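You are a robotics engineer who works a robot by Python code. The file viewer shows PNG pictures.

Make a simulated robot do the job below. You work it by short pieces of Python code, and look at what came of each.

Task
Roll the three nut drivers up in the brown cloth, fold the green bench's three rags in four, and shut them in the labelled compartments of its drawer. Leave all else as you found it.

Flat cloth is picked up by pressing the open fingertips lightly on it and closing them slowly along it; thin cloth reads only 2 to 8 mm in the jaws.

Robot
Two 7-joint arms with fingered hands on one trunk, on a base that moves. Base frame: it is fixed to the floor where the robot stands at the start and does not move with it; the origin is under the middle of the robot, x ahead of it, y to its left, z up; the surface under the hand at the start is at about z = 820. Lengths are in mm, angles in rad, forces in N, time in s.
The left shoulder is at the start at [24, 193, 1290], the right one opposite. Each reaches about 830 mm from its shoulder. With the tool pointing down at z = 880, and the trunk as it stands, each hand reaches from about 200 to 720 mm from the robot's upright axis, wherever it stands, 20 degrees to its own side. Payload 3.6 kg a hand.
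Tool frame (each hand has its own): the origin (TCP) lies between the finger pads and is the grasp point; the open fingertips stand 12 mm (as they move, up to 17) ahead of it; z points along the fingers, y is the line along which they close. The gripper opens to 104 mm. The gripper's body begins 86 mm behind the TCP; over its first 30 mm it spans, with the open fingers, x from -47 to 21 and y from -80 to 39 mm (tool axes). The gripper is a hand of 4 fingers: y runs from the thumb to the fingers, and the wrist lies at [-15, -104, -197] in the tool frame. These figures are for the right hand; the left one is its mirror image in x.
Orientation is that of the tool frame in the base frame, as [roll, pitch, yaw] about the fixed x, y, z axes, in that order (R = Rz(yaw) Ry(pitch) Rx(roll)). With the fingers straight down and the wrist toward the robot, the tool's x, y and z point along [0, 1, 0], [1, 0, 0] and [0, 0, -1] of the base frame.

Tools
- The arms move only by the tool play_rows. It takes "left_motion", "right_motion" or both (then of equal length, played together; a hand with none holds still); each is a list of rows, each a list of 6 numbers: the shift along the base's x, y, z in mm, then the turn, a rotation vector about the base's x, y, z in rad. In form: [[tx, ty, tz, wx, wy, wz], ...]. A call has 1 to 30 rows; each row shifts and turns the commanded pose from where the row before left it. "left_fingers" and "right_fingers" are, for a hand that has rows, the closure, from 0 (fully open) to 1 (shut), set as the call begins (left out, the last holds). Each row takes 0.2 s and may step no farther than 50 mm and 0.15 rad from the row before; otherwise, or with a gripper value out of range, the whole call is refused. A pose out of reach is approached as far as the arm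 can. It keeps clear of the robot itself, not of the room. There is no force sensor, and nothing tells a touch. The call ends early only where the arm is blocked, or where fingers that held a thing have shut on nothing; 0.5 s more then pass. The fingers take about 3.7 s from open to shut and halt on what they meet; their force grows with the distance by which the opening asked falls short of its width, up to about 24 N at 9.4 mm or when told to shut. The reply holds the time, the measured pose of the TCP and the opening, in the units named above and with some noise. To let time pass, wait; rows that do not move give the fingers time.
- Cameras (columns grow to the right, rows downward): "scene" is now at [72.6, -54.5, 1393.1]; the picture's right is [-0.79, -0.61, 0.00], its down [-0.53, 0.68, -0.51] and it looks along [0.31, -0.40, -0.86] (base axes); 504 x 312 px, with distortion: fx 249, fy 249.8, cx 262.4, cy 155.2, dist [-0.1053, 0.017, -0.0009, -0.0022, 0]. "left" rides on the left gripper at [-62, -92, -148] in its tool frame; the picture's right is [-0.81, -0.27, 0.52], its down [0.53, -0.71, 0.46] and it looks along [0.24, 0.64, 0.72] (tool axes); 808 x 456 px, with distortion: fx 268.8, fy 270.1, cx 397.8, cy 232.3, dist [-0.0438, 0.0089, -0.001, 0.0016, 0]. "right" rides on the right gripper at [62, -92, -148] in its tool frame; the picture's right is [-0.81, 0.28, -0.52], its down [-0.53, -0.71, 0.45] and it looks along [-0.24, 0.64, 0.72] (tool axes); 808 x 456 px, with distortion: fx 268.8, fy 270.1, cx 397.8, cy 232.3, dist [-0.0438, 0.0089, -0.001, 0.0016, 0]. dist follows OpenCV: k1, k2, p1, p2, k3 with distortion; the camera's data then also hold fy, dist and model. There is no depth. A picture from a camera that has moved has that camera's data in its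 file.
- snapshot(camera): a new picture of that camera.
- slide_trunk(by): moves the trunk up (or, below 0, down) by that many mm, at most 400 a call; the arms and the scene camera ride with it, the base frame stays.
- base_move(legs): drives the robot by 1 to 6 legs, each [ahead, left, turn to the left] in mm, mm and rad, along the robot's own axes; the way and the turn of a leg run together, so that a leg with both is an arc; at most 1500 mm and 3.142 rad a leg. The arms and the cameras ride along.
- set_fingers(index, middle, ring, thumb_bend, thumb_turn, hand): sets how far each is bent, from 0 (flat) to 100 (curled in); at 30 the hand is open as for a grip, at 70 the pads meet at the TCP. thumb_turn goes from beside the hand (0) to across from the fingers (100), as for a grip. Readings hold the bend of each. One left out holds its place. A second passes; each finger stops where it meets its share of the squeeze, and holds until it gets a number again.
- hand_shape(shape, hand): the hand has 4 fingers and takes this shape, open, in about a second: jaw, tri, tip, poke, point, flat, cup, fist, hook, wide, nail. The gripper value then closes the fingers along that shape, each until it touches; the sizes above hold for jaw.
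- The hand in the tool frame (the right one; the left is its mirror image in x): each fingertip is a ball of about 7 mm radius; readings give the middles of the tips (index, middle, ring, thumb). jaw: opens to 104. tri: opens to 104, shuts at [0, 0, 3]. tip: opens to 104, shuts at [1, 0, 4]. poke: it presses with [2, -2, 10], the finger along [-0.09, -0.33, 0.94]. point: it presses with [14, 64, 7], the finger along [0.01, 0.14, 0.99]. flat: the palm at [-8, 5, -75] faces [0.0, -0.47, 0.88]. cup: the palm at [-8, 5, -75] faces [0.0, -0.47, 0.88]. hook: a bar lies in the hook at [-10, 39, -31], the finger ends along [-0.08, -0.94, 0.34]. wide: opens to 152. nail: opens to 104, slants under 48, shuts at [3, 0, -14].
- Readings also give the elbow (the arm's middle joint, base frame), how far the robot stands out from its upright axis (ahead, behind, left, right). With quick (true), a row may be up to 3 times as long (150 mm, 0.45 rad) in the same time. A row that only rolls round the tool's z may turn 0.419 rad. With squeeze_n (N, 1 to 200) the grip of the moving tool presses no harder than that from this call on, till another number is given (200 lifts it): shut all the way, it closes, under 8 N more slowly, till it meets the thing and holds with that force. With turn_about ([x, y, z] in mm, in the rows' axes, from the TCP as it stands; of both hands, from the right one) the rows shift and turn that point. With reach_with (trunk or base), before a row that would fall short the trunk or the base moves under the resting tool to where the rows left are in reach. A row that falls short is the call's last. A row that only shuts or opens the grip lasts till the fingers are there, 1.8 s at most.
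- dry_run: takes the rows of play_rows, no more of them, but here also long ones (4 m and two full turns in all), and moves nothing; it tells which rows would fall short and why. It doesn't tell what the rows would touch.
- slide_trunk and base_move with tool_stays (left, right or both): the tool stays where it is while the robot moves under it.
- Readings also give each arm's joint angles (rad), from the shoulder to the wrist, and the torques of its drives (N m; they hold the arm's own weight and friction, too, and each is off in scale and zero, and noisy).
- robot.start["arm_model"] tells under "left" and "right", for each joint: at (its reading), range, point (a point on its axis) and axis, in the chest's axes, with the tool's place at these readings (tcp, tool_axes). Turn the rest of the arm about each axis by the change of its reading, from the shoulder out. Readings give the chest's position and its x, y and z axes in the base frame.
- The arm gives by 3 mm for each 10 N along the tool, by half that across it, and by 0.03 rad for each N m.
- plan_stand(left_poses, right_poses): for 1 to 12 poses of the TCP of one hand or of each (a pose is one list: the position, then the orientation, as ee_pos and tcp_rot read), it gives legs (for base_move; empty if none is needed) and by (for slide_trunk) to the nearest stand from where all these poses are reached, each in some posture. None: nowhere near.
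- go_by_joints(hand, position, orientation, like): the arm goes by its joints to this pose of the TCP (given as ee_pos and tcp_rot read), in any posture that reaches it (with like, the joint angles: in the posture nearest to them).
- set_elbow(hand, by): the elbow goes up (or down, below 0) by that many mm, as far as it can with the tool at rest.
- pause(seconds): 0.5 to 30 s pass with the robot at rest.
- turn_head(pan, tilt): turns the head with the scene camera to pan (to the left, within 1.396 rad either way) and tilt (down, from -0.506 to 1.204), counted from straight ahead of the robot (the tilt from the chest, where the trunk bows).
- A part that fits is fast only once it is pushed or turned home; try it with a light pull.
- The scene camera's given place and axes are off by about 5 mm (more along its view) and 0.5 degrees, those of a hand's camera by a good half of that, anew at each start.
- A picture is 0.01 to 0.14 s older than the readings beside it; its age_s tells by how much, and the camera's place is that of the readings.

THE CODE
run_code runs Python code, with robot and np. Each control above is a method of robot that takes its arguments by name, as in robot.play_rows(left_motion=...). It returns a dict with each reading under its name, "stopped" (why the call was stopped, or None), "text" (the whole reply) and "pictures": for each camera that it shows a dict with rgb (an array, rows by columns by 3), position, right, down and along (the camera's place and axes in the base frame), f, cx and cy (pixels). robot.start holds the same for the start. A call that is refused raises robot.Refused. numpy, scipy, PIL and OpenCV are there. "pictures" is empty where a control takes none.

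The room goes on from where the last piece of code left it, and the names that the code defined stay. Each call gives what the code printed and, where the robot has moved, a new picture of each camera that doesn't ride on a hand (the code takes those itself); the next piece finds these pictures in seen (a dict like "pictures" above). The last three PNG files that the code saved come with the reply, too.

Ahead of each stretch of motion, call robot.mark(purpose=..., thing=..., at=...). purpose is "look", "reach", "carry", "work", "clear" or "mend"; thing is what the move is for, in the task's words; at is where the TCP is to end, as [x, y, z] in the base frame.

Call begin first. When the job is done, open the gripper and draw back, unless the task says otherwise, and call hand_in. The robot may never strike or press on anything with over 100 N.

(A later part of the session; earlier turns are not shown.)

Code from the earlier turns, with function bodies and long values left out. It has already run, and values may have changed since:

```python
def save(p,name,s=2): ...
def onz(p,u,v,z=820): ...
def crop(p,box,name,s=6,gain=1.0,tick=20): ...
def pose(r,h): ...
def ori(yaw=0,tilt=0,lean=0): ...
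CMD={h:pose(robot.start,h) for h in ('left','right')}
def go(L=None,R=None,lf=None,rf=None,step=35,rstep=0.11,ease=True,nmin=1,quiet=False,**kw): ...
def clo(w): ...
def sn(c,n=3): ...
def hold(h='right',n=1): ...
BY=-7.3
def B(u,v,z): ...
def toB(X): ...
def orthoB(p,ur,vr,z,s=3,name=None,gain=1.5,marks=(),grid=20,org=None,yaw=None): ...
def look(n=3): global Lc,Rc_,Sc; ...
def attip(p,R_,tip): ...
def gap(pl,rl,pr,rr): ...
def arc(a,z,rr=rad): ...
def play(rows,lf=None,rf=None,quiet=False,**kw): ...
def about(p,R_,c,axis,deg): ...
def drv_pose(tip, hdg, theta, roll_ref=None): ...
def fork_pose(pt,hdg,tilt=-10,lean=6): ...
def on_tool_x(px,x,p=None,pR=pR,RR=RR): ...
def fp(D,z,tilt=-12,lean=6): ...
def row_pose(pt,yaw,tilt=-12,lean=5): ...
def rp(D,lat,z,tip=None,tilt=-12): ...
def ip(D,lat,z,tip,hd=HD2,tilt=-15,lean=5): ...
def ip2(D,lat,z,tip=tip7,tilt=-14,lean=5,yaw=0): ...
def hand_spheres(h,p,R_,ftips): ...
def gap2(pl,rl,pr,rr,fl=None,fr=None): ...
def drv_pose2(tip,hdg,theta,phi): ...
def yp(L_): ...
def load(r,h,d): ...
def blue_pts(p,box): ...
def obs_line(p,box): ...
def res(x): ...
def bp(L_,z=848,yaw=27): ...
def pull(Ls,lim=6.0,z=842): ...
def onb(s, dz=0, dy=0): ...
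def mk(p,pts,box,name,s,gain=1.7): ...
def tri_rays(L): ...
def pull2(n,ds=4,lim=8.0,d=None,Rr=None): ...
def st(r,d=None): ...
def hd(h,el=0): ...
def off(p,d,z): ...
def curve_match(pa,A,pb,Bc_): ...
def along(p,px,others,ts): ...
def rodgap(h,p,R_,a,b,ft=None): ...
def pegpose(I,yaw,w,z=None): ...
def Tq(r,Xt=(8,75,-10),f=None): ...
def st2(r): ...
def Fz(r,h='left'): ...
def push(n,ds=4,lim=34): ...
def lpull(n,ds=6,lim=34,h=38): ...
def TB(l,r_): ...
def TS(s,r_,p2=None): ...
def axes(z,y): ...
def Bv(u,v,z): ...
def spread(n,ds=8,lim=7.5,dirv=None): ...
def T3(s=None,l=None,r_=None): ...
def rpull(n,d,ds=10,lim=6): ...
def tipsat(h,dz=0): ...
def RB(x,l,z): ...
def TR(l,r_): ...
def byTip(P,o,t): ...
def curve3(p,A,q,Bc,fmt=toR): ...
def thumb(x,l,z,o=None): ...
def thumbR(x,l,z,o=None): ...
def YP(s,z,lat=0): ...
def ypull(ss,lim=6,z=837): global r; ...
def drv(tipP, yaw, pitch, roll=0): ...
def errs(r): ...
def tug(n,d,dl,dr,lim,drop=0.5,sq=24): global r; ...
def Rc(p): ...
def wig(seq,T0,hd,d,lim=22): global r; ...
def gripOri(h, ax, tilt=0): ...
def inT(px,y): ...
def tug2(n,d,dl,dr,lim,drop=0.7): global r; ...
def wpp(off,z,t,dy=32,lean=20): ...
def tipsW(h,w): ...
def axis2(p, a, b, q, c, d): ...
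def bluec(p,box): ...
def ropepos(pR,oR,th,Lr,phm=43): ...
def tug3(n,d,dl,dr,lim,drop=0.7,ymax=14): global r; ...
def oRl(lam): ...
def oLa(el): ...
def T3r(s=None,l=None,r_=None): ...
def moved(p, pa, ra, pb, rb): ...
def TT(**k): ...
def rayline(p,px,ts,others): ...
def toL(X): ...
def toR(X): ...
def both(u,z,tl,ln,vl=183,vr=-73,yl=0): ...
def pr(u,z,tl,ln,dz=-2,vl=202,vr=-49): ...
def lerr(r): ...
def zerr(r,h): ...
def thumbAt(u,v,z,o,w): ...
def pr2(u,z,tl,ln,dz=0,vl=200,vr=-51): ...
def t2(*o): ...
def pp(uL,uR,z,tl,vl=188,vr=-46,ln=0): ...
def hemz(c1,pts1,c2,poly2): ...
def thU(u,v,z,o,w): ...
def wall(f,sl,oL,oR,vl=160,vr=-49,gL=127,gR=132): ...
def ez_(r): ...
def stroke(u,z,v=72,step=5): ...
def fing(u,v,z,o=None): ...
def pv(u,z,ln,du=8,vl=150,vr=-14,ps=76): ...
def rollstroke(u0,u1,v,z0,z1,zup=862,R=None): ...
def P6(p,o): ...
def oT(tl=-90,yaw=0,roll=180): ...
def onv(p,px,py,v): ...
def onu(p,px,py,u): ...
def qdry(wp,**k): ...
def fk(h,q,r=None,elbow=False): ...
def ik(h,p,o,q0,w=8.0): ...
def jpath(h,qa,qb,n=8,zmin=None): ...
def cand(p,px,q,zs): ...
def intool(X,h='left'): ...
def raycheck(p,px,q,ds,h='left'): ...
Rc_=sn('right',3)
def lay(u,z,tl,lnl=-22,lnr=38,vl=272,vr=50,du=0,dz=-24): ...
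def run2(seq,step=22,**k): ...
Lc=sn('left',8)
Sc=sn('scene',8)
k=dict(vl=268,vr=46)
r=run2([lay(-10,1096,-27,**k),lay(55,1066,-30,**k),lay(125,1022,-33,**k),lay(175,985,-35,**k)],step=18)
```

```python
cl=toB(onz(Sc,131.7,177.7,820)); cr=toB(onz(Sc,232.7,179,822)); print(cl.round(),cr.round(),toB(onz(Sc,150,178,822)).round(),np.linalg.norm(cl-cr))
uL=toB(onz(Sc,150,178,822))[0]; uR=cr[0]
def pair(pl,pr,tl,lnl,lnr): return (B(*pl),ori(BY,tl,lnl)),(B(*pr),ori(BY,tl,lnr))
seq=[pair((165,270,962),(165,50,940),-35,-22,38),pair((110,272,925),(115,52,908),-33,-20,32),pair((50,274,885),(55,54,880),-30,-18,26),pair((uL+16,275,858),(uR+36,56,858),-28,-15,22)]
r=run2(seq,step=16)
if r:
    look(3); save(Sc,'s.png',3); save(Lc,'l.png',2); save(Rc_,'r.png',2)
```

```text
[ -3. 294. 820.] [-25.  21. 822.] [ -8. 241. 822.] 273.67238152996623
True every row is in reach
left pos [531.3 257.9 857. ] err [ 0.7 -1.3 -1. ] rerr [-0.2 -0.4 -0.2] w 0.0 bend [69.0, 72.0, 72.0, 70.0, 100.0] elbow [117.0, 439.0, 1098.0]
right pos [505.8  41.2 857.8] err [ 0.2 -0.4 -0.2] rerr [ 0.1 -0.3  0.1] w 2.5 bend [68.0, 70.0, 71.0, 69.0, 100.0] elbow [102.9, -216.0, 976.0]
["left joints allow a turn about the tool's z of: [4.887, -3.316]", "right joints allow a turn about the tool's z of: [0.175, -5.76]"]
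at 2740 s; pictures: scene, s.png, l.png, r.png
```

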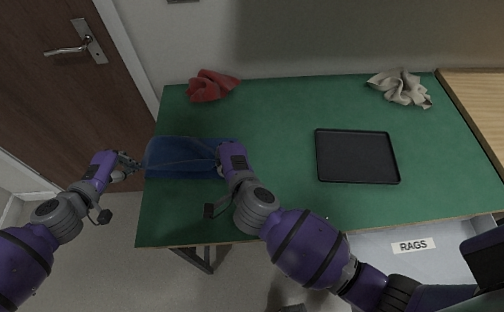

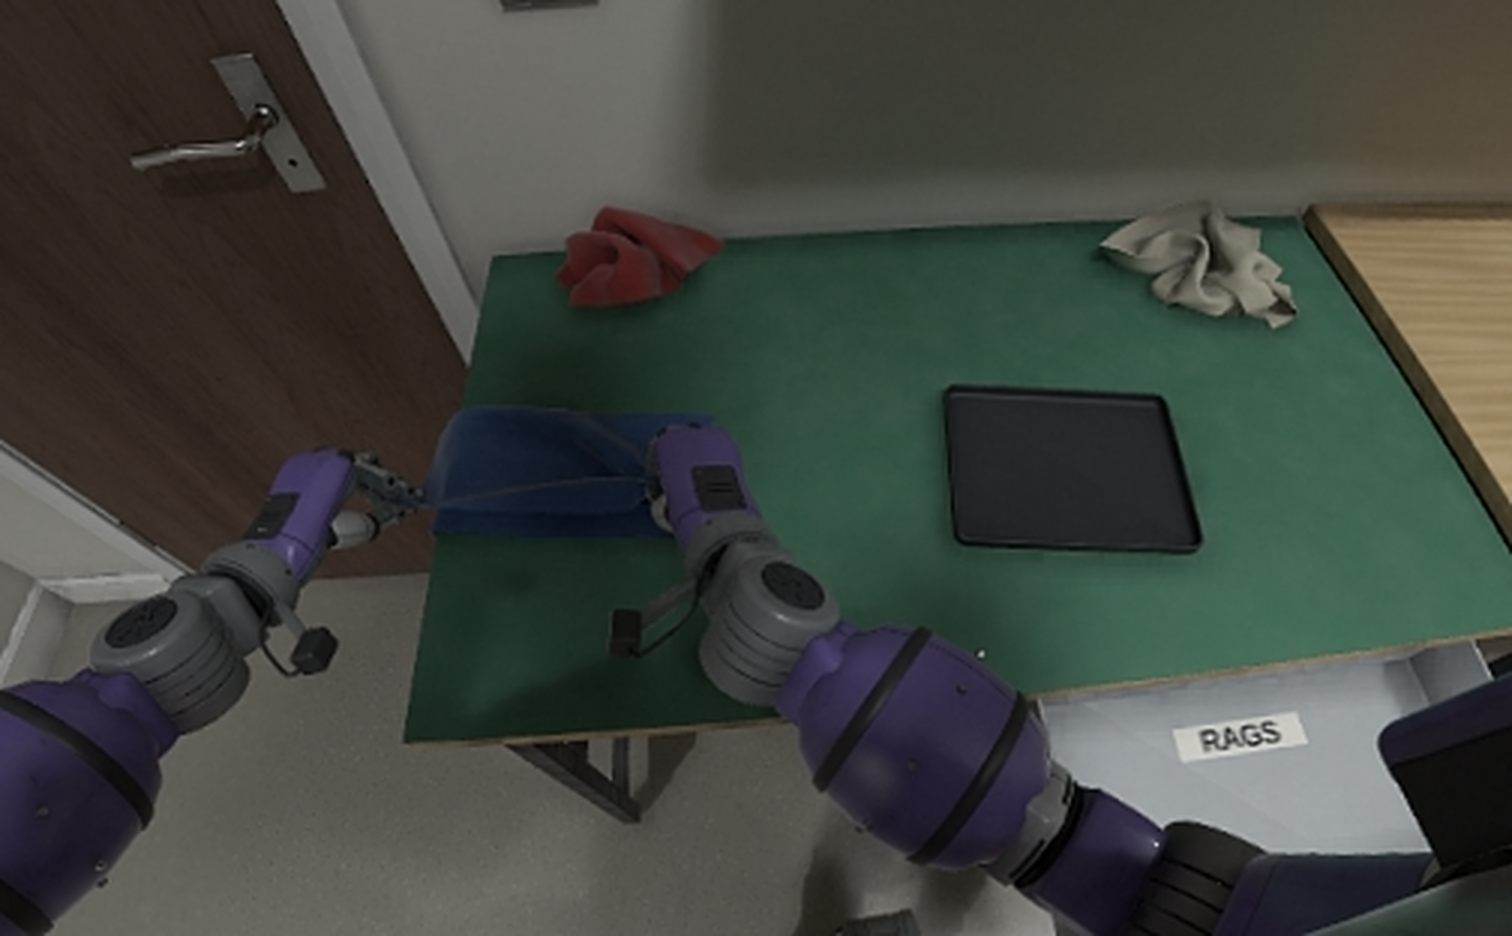

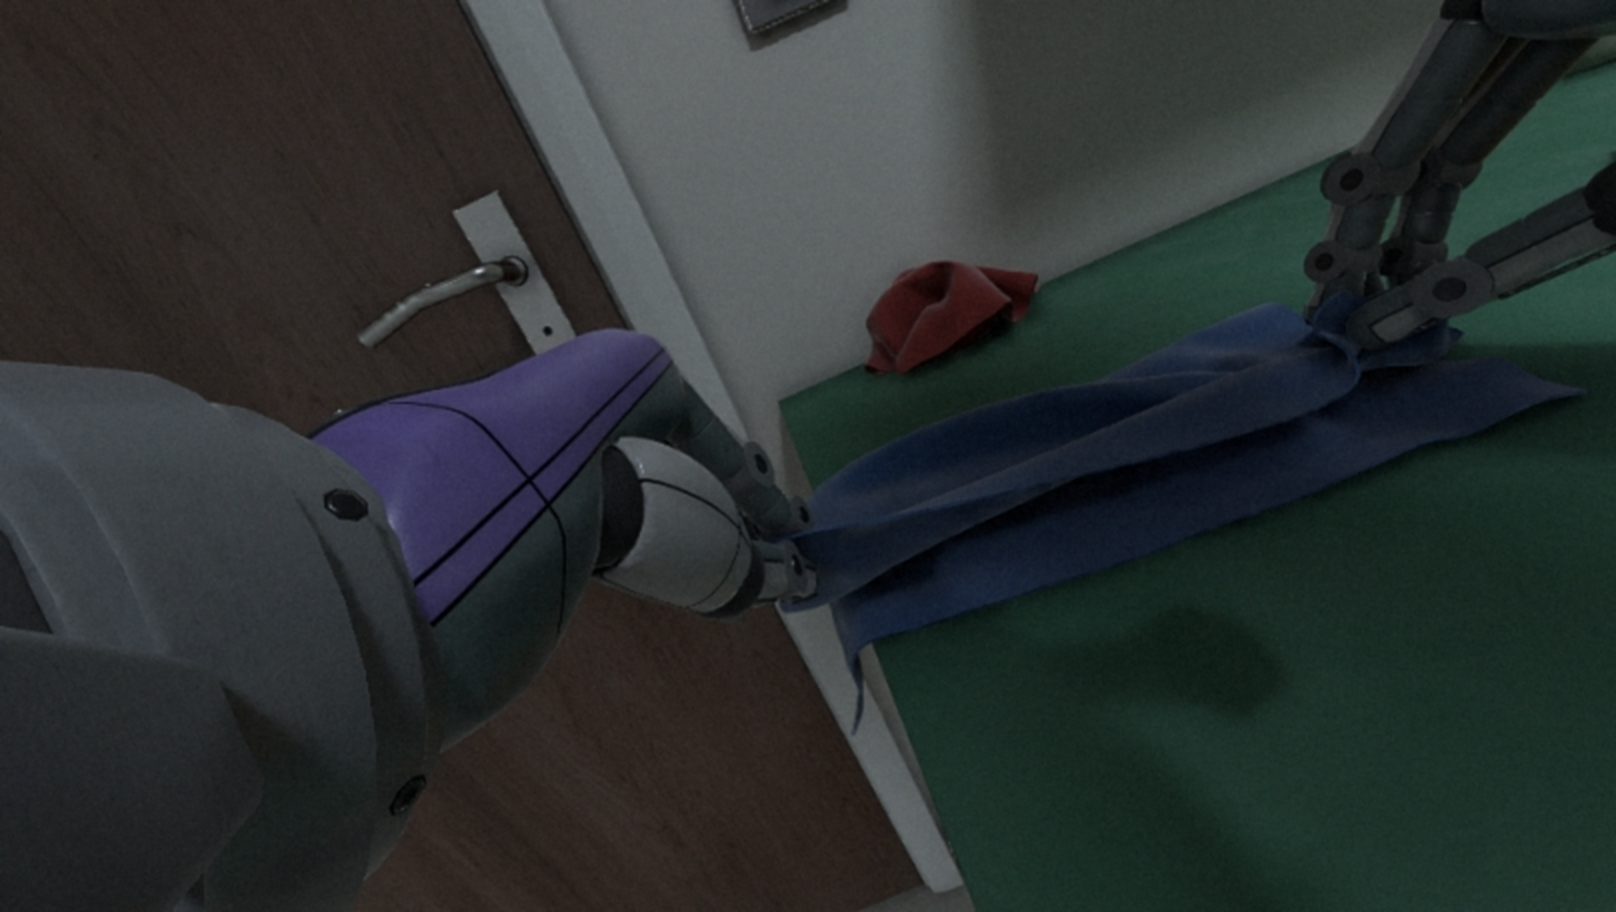

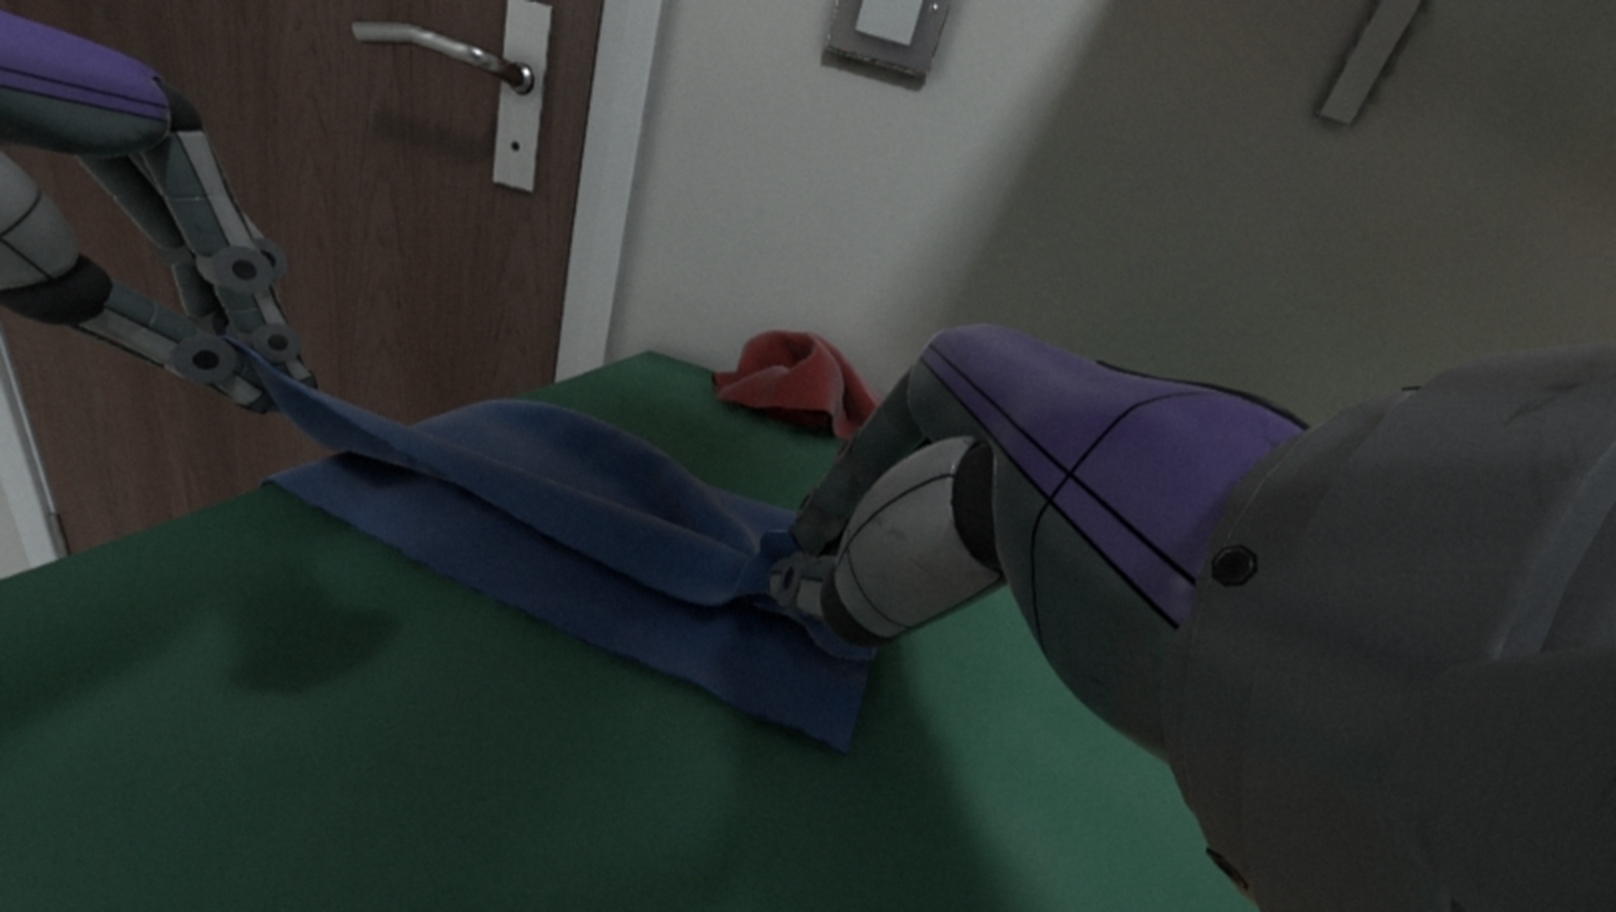

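```python
seq=[pair((-3,288,835),(-2,68,842),-38,-12,14)]
r=run2(seq,step=7,rstep=0.06)
if r:
    look(3); orthoB(Sc,(-80,180),(-40,340),826,3,'o.png'); crop(Lc,(360,120,808,400),'l.png',3,2); crop(Rc_,(80,150,500,420),'r.png',3,2)
```

```text
True every row is in reach
left pos [522.3 272.8 833.2] err [ 0.8 -0.6 -1.8] rerr [-0.1  0.  -0. ] w 0.0 bend [69.0, 72.0, 72.0, 70.0, 100.0] elbow [62.0, 361.0, 1023.0]
right pos [494.3  55.3 841.9] err [-0.3  0.2 -0.1] rerr [-0.1  0.2 -0.2] w 2.5 bend [68.0, 70.0, 71.0, 69.0, 100.0] elbow [101.0, -194.0, 974.0]
["left joints allow a turn about the tool's z of: [4.363, -4.014]", "right joints allow a turn about the tool's z of: [0.0, -2.443]"]
at 2741 s; pictures: scene, o.png, l.png, r.png
```

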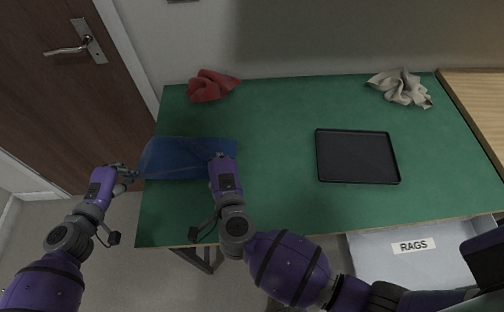

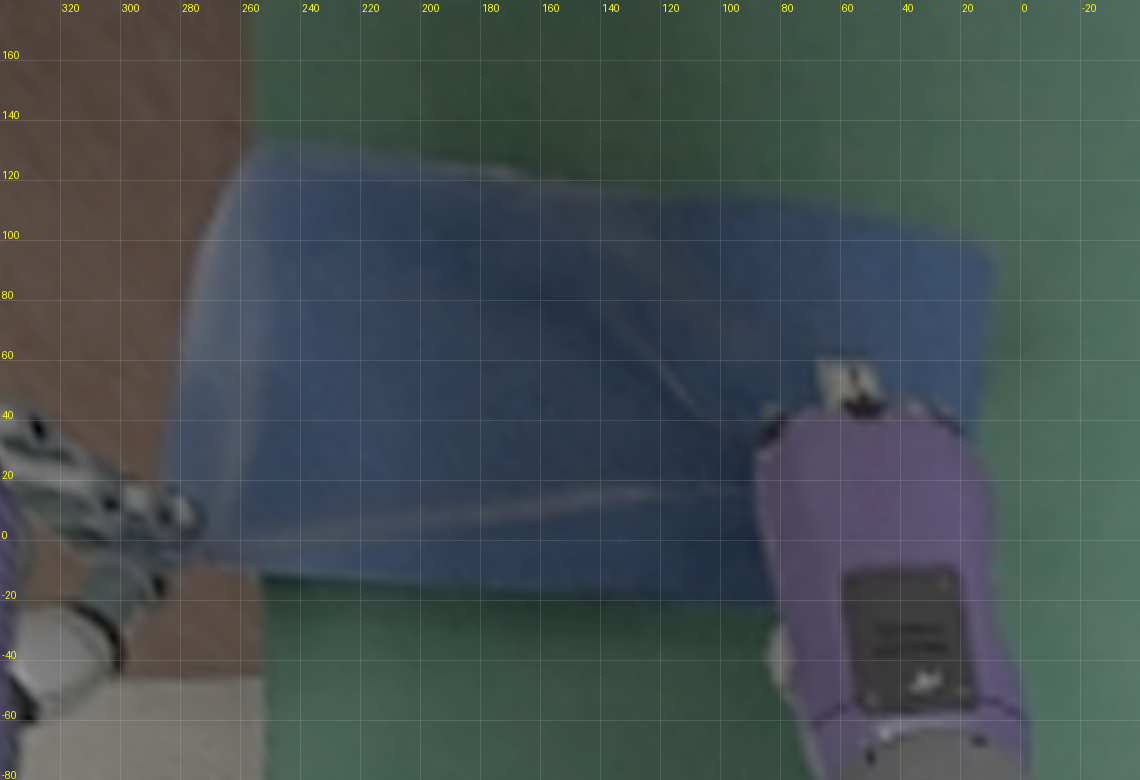

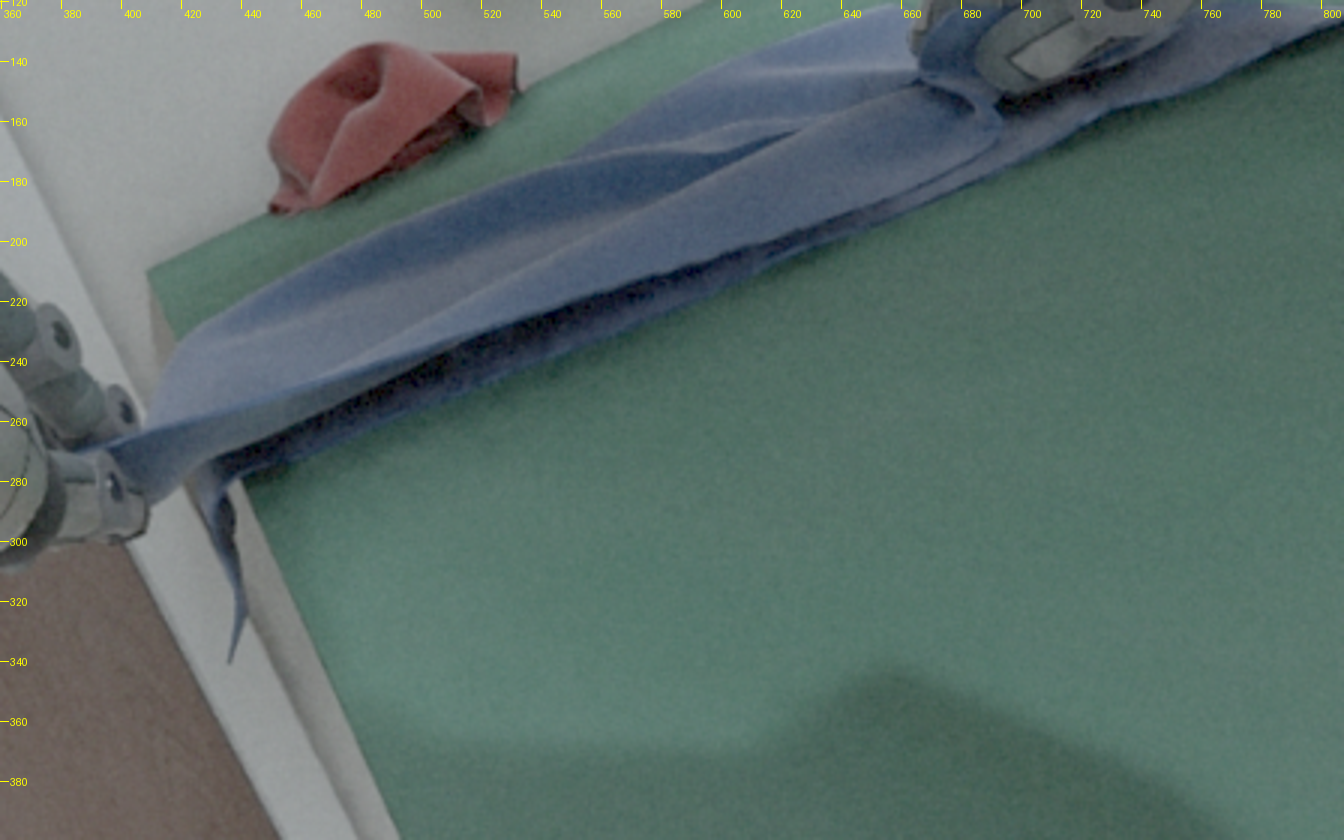

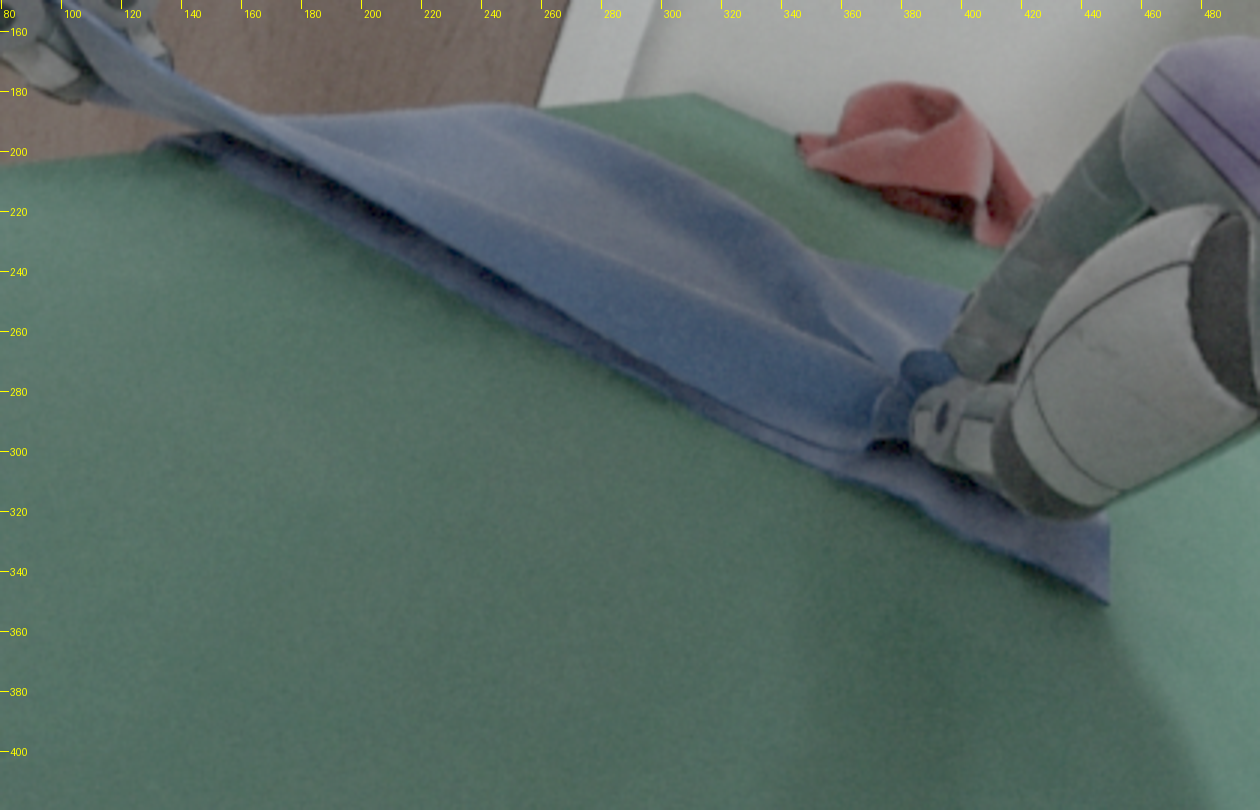

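```python
robot.mark(purpose='clear',thing='blue rag',at=B(-60,20,890).tolist())
oR=CMD['right'][1]; oL=CMD['left'][1]
r=go(R=[(B(-4,64,845),oR)],rf=clo(20),nmin=5)
r=go(R=[(B(-30,55,858),oR),(B(-70,0,895),ori(BY+20,-30,14))],rf=clo(30),step=14)
r=play(hold('left',1),lf=clo(26))
r=go(L=[(B(-35,300,845),oL),(B(-50,335,875),ori(BY-25,-40,-5))],step=14)
r=robot.pause(seconds=1); LAST=r
look(3); orthoB(Sc,(-80,180),(-40,340),826,3,'o.png'); save(Lc,'l.png',2); save(Rc_,'r.png',2)
```

```text
right pos [492.   50.4 844.4] err [-0.1 -1.  -0.6] rerr [-0.1  0.2 -0.1] w 20.2 bend [63.0, 62.0, 62.0, 62.0, 100.0] elbow [97.0, -199.0, 974.0]
["right joints allow a turn about the tool's z of: [0.0, -2.443]"]
right pos [417.8  -3.8 894.7] err [-0.7 -0.1 -0.3] rerr [ 0.   0.3 -0.1] w 29.7 bend [59.0, 58.0, 58.0, 58.0, 100.0] elbow [92.0, -346.0, 1013.0]
["right joints allow a turn about the tool's z of: [0.698, -5.411]"]
left pos [522.4 272.7 833.4] err [ 0.9 -0.7 -1.6] rerr [-0.1  0.  -0. ] w 26.6 bend [60.0, 60.0, 60.0, 60.0, 100.0] elbow [62.0, 361.0, 1023.0]
["left joints allow a turn about the tool's z of: [4.363, -4.014]"]
left pos [481.6 325.8 873.5] err [ 0.7 -0.2 -1.5] rerr [-0.2 -0.4  0.2] w 26.6 bend [60.0, 60.0, 60.0, 60.0, 100.0] elbow [60.0, 409.0, 1061.0]
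["left joints allow a turn about the tool's z of: [4.189, -3.84]"]
at 2750 s; pictures: scene, o.png, l.png, r.png
```

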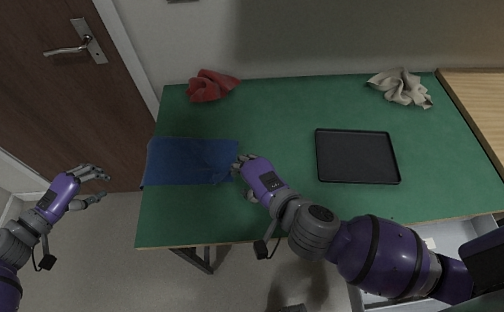

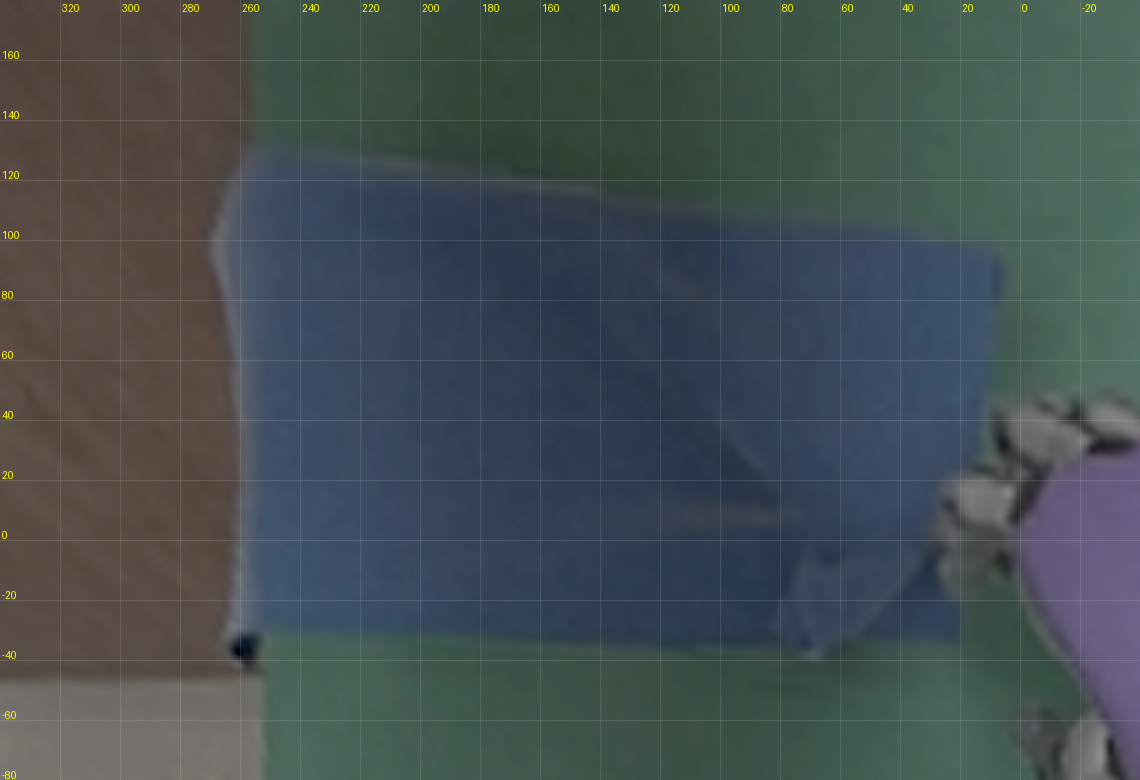

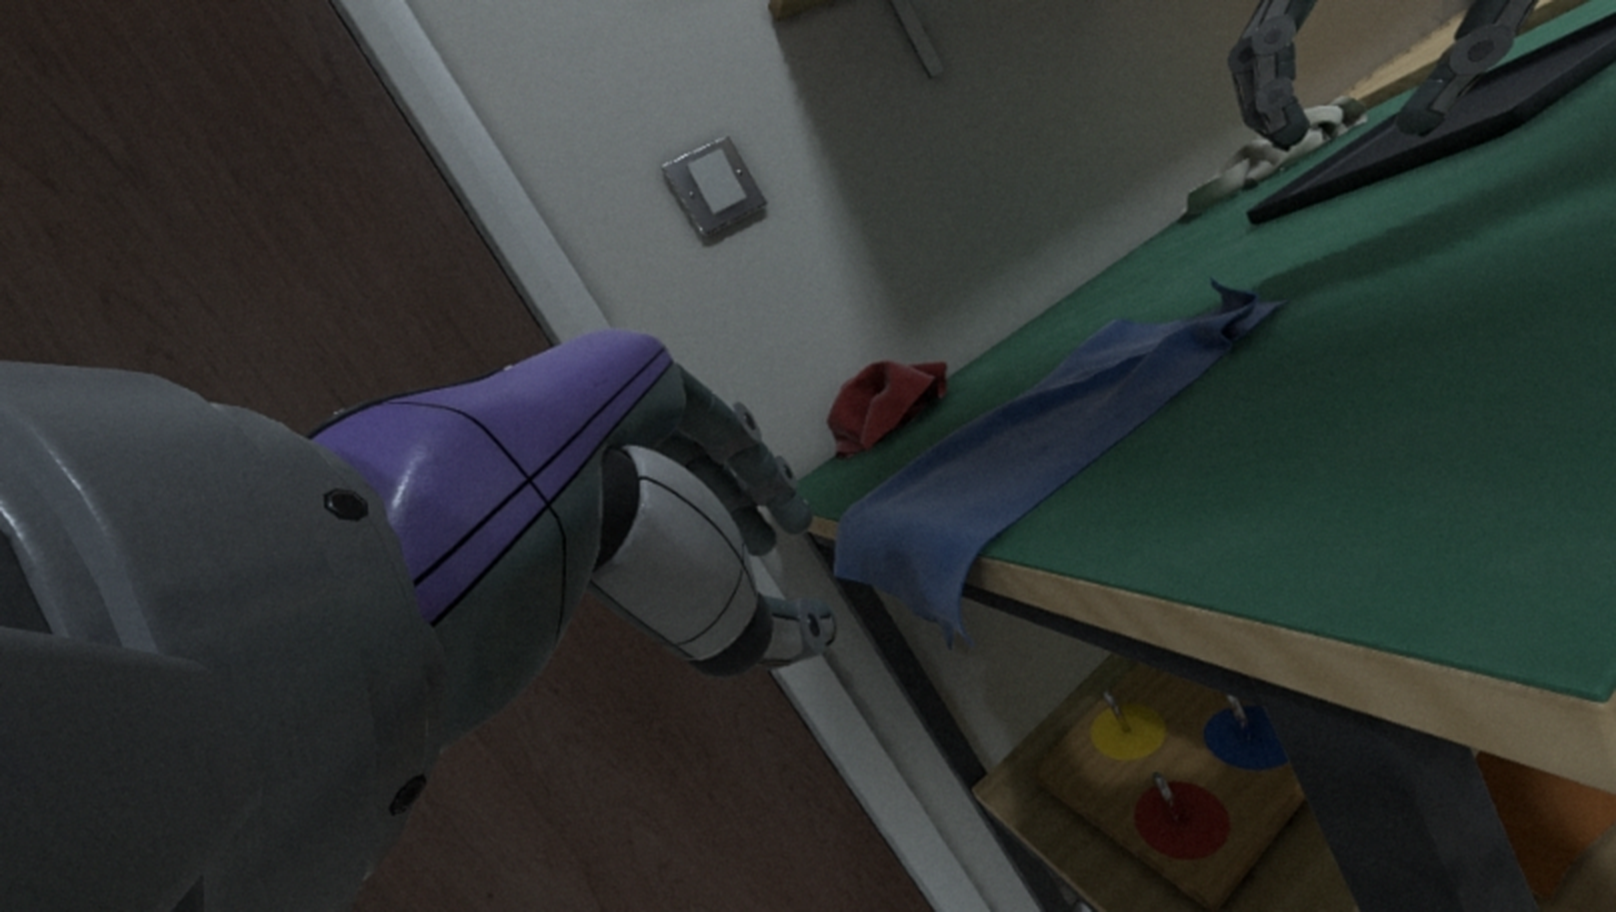

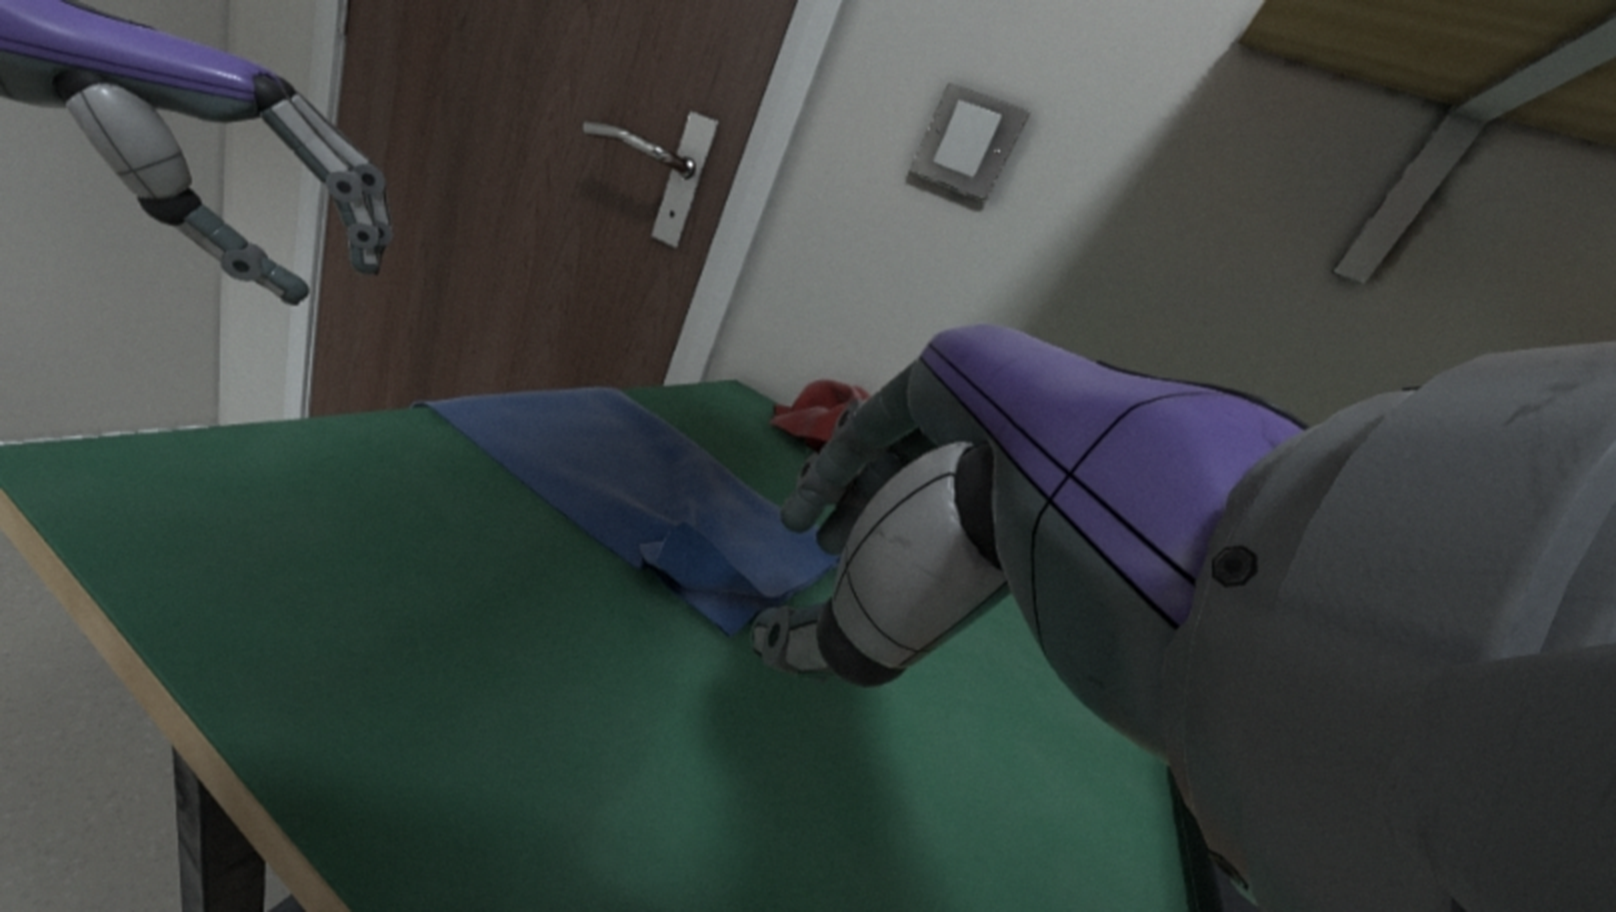

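```python
Rc_=sn('right',8); Lc=sn('left',8)
crop(Rc_,(290,230,430,330),'r.png',9,2.2); crop(Lc,(560,125,660,200),'l.png',11,2.2); crop(Sc,(195,150,245,195),'s.png',18,1.8)
print(t2((Rc_,(342,261)),(Lc,(606,140))),t2((Rc_,(320,273)),(Lc,(606,140))),t2((Rc_,(364,317)),(Lc,(641,151))))
```

```text
(array([-30.,  65., 857.]), array([0.4, 0.4])) (array([-43.,  75., 852.]), array([9.6, 9.6])) (array([-31.,  23., 821.]), array([1.6, 1.6]))
at 2750 s; pictures: r.png, l.png, s.png
```

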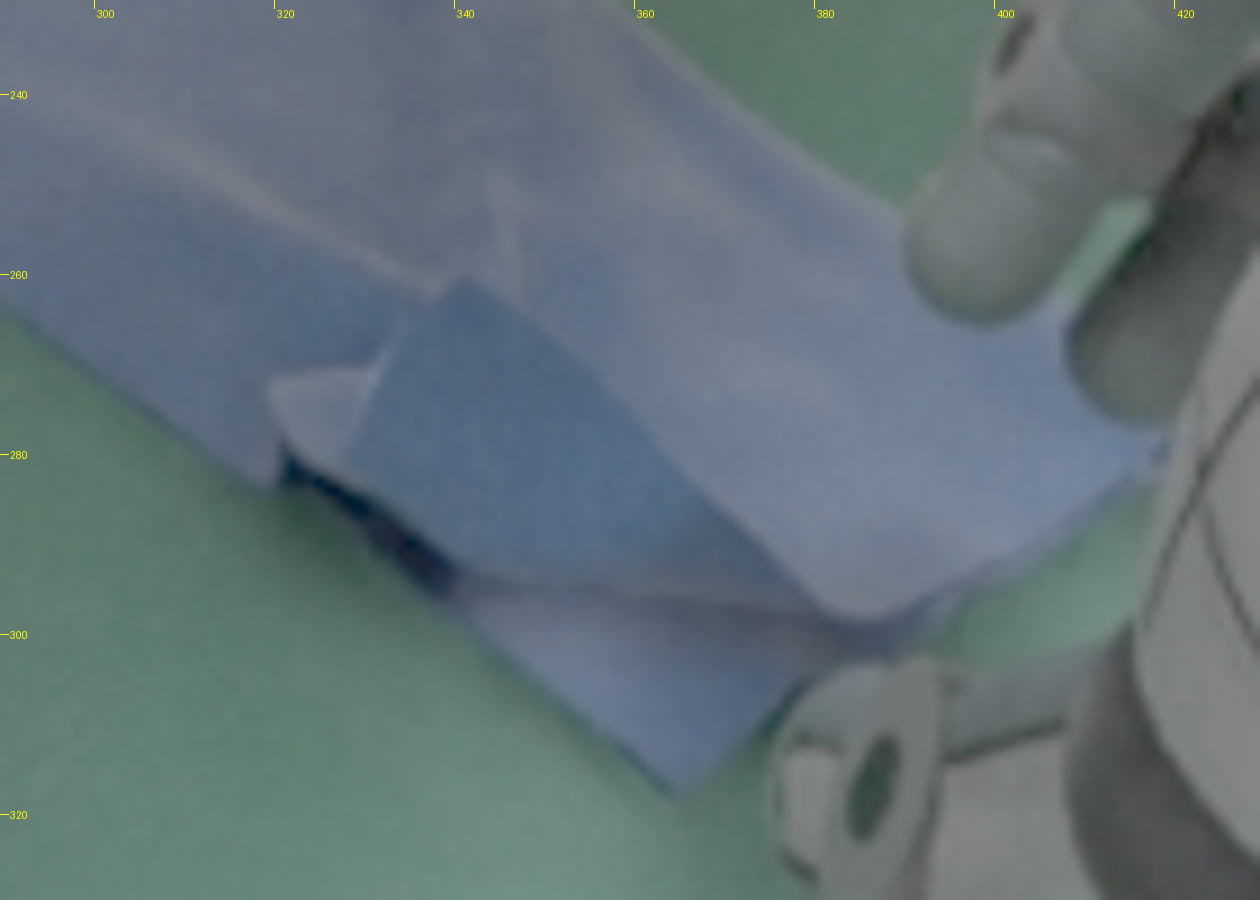

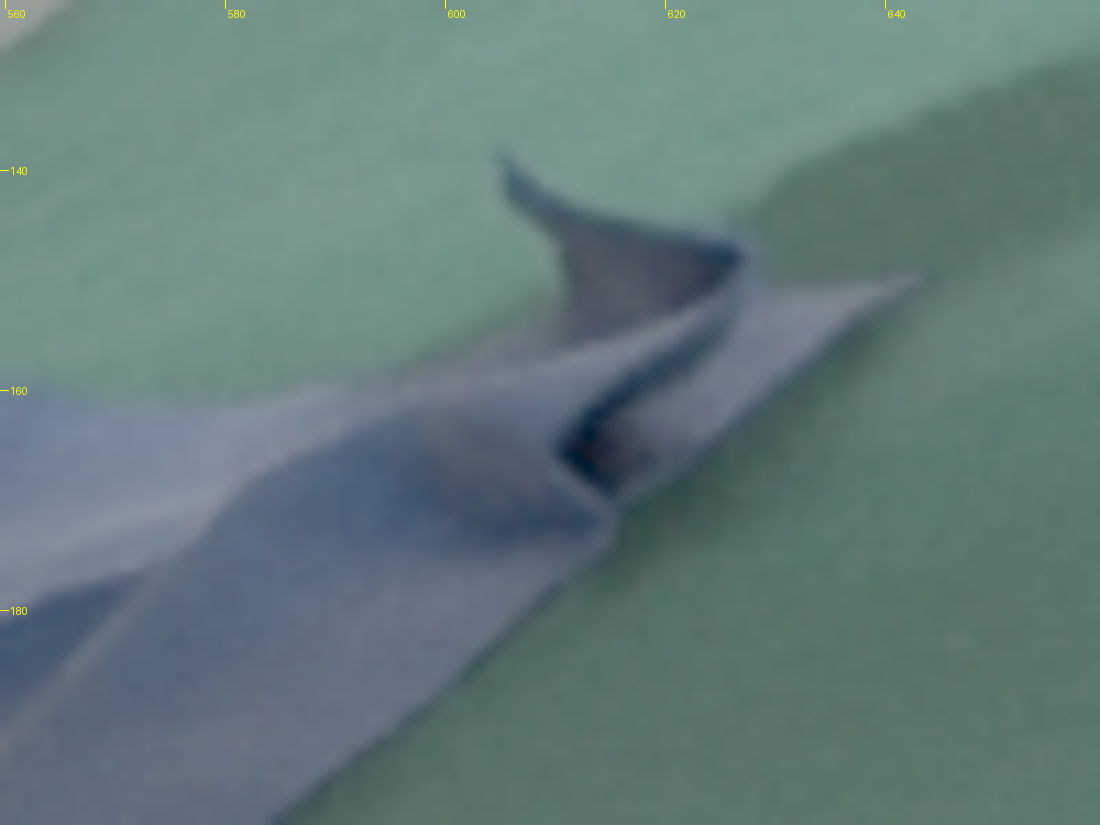

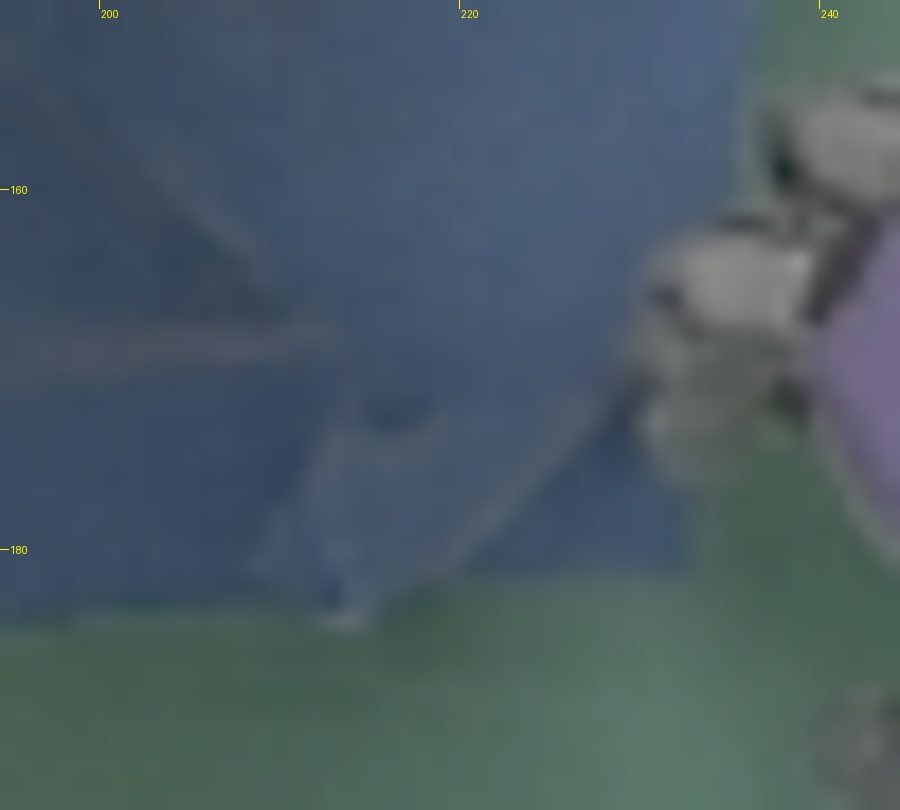

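```python
robot.mark(purpose='mend',thing='blue rag',at=B(-29,61,846).tolist())
og=ori(BY+48,-8,6)
W=[(B(-34,55,885),og),(B(-28,61,846),og)]
ok,t=qdry({'right':W+[(B(-42,20,837),ori(BY+48,-20,6))]},step=16); print(ok,t)
if ok:
    r=go(R=W,step=16,rf=clo(34))
    look(1); crop(Lc,(540,90,700,210),'l0.png',6,2.2)
    r=play(hold('right',1),rf=1.0,squeeze_n=14)
    print(r['right_fingertips'])
    look(2); crop(Lc,(540,90,700,210),'l.png',6,2.2); crop(Rc_,(320,220,500,370),'r.png',6,2.2)
```

```text
True every row is in reach
right pos [467.   51.7 845.1] err [-0.9  0.2 -0.9] rerr [ 0.1  0.  -0.1] w 33.0 bend [57.0, 57.0, 57.0, 58.0, 100.0] elbow [258.0, -315.0, 1059.0]
["right joints allow a turn about the tool's z of: [2.269, -0.524]"]
right pos [466.9  51.6 845.3] err [-1.   0.1 -0.7] rerr [ 0.1  0.  -0.1] w 0.0 bend [70.0, 71.0, 72.0, 70.0, 100.0] elbow [258.0, -315.0, 1059.0]
["right joints allow a turn about the tool's z of: [2.269, -0.524]"]
[[5.6, 2.8, 4.5], [-10.3, 0.2, 4.6], [-27.6, 0.6, -0.3], [-0.2, -7.9, 3.4]]
at 2754 s; pictures: scene, l0.png, l.png, r.png
```

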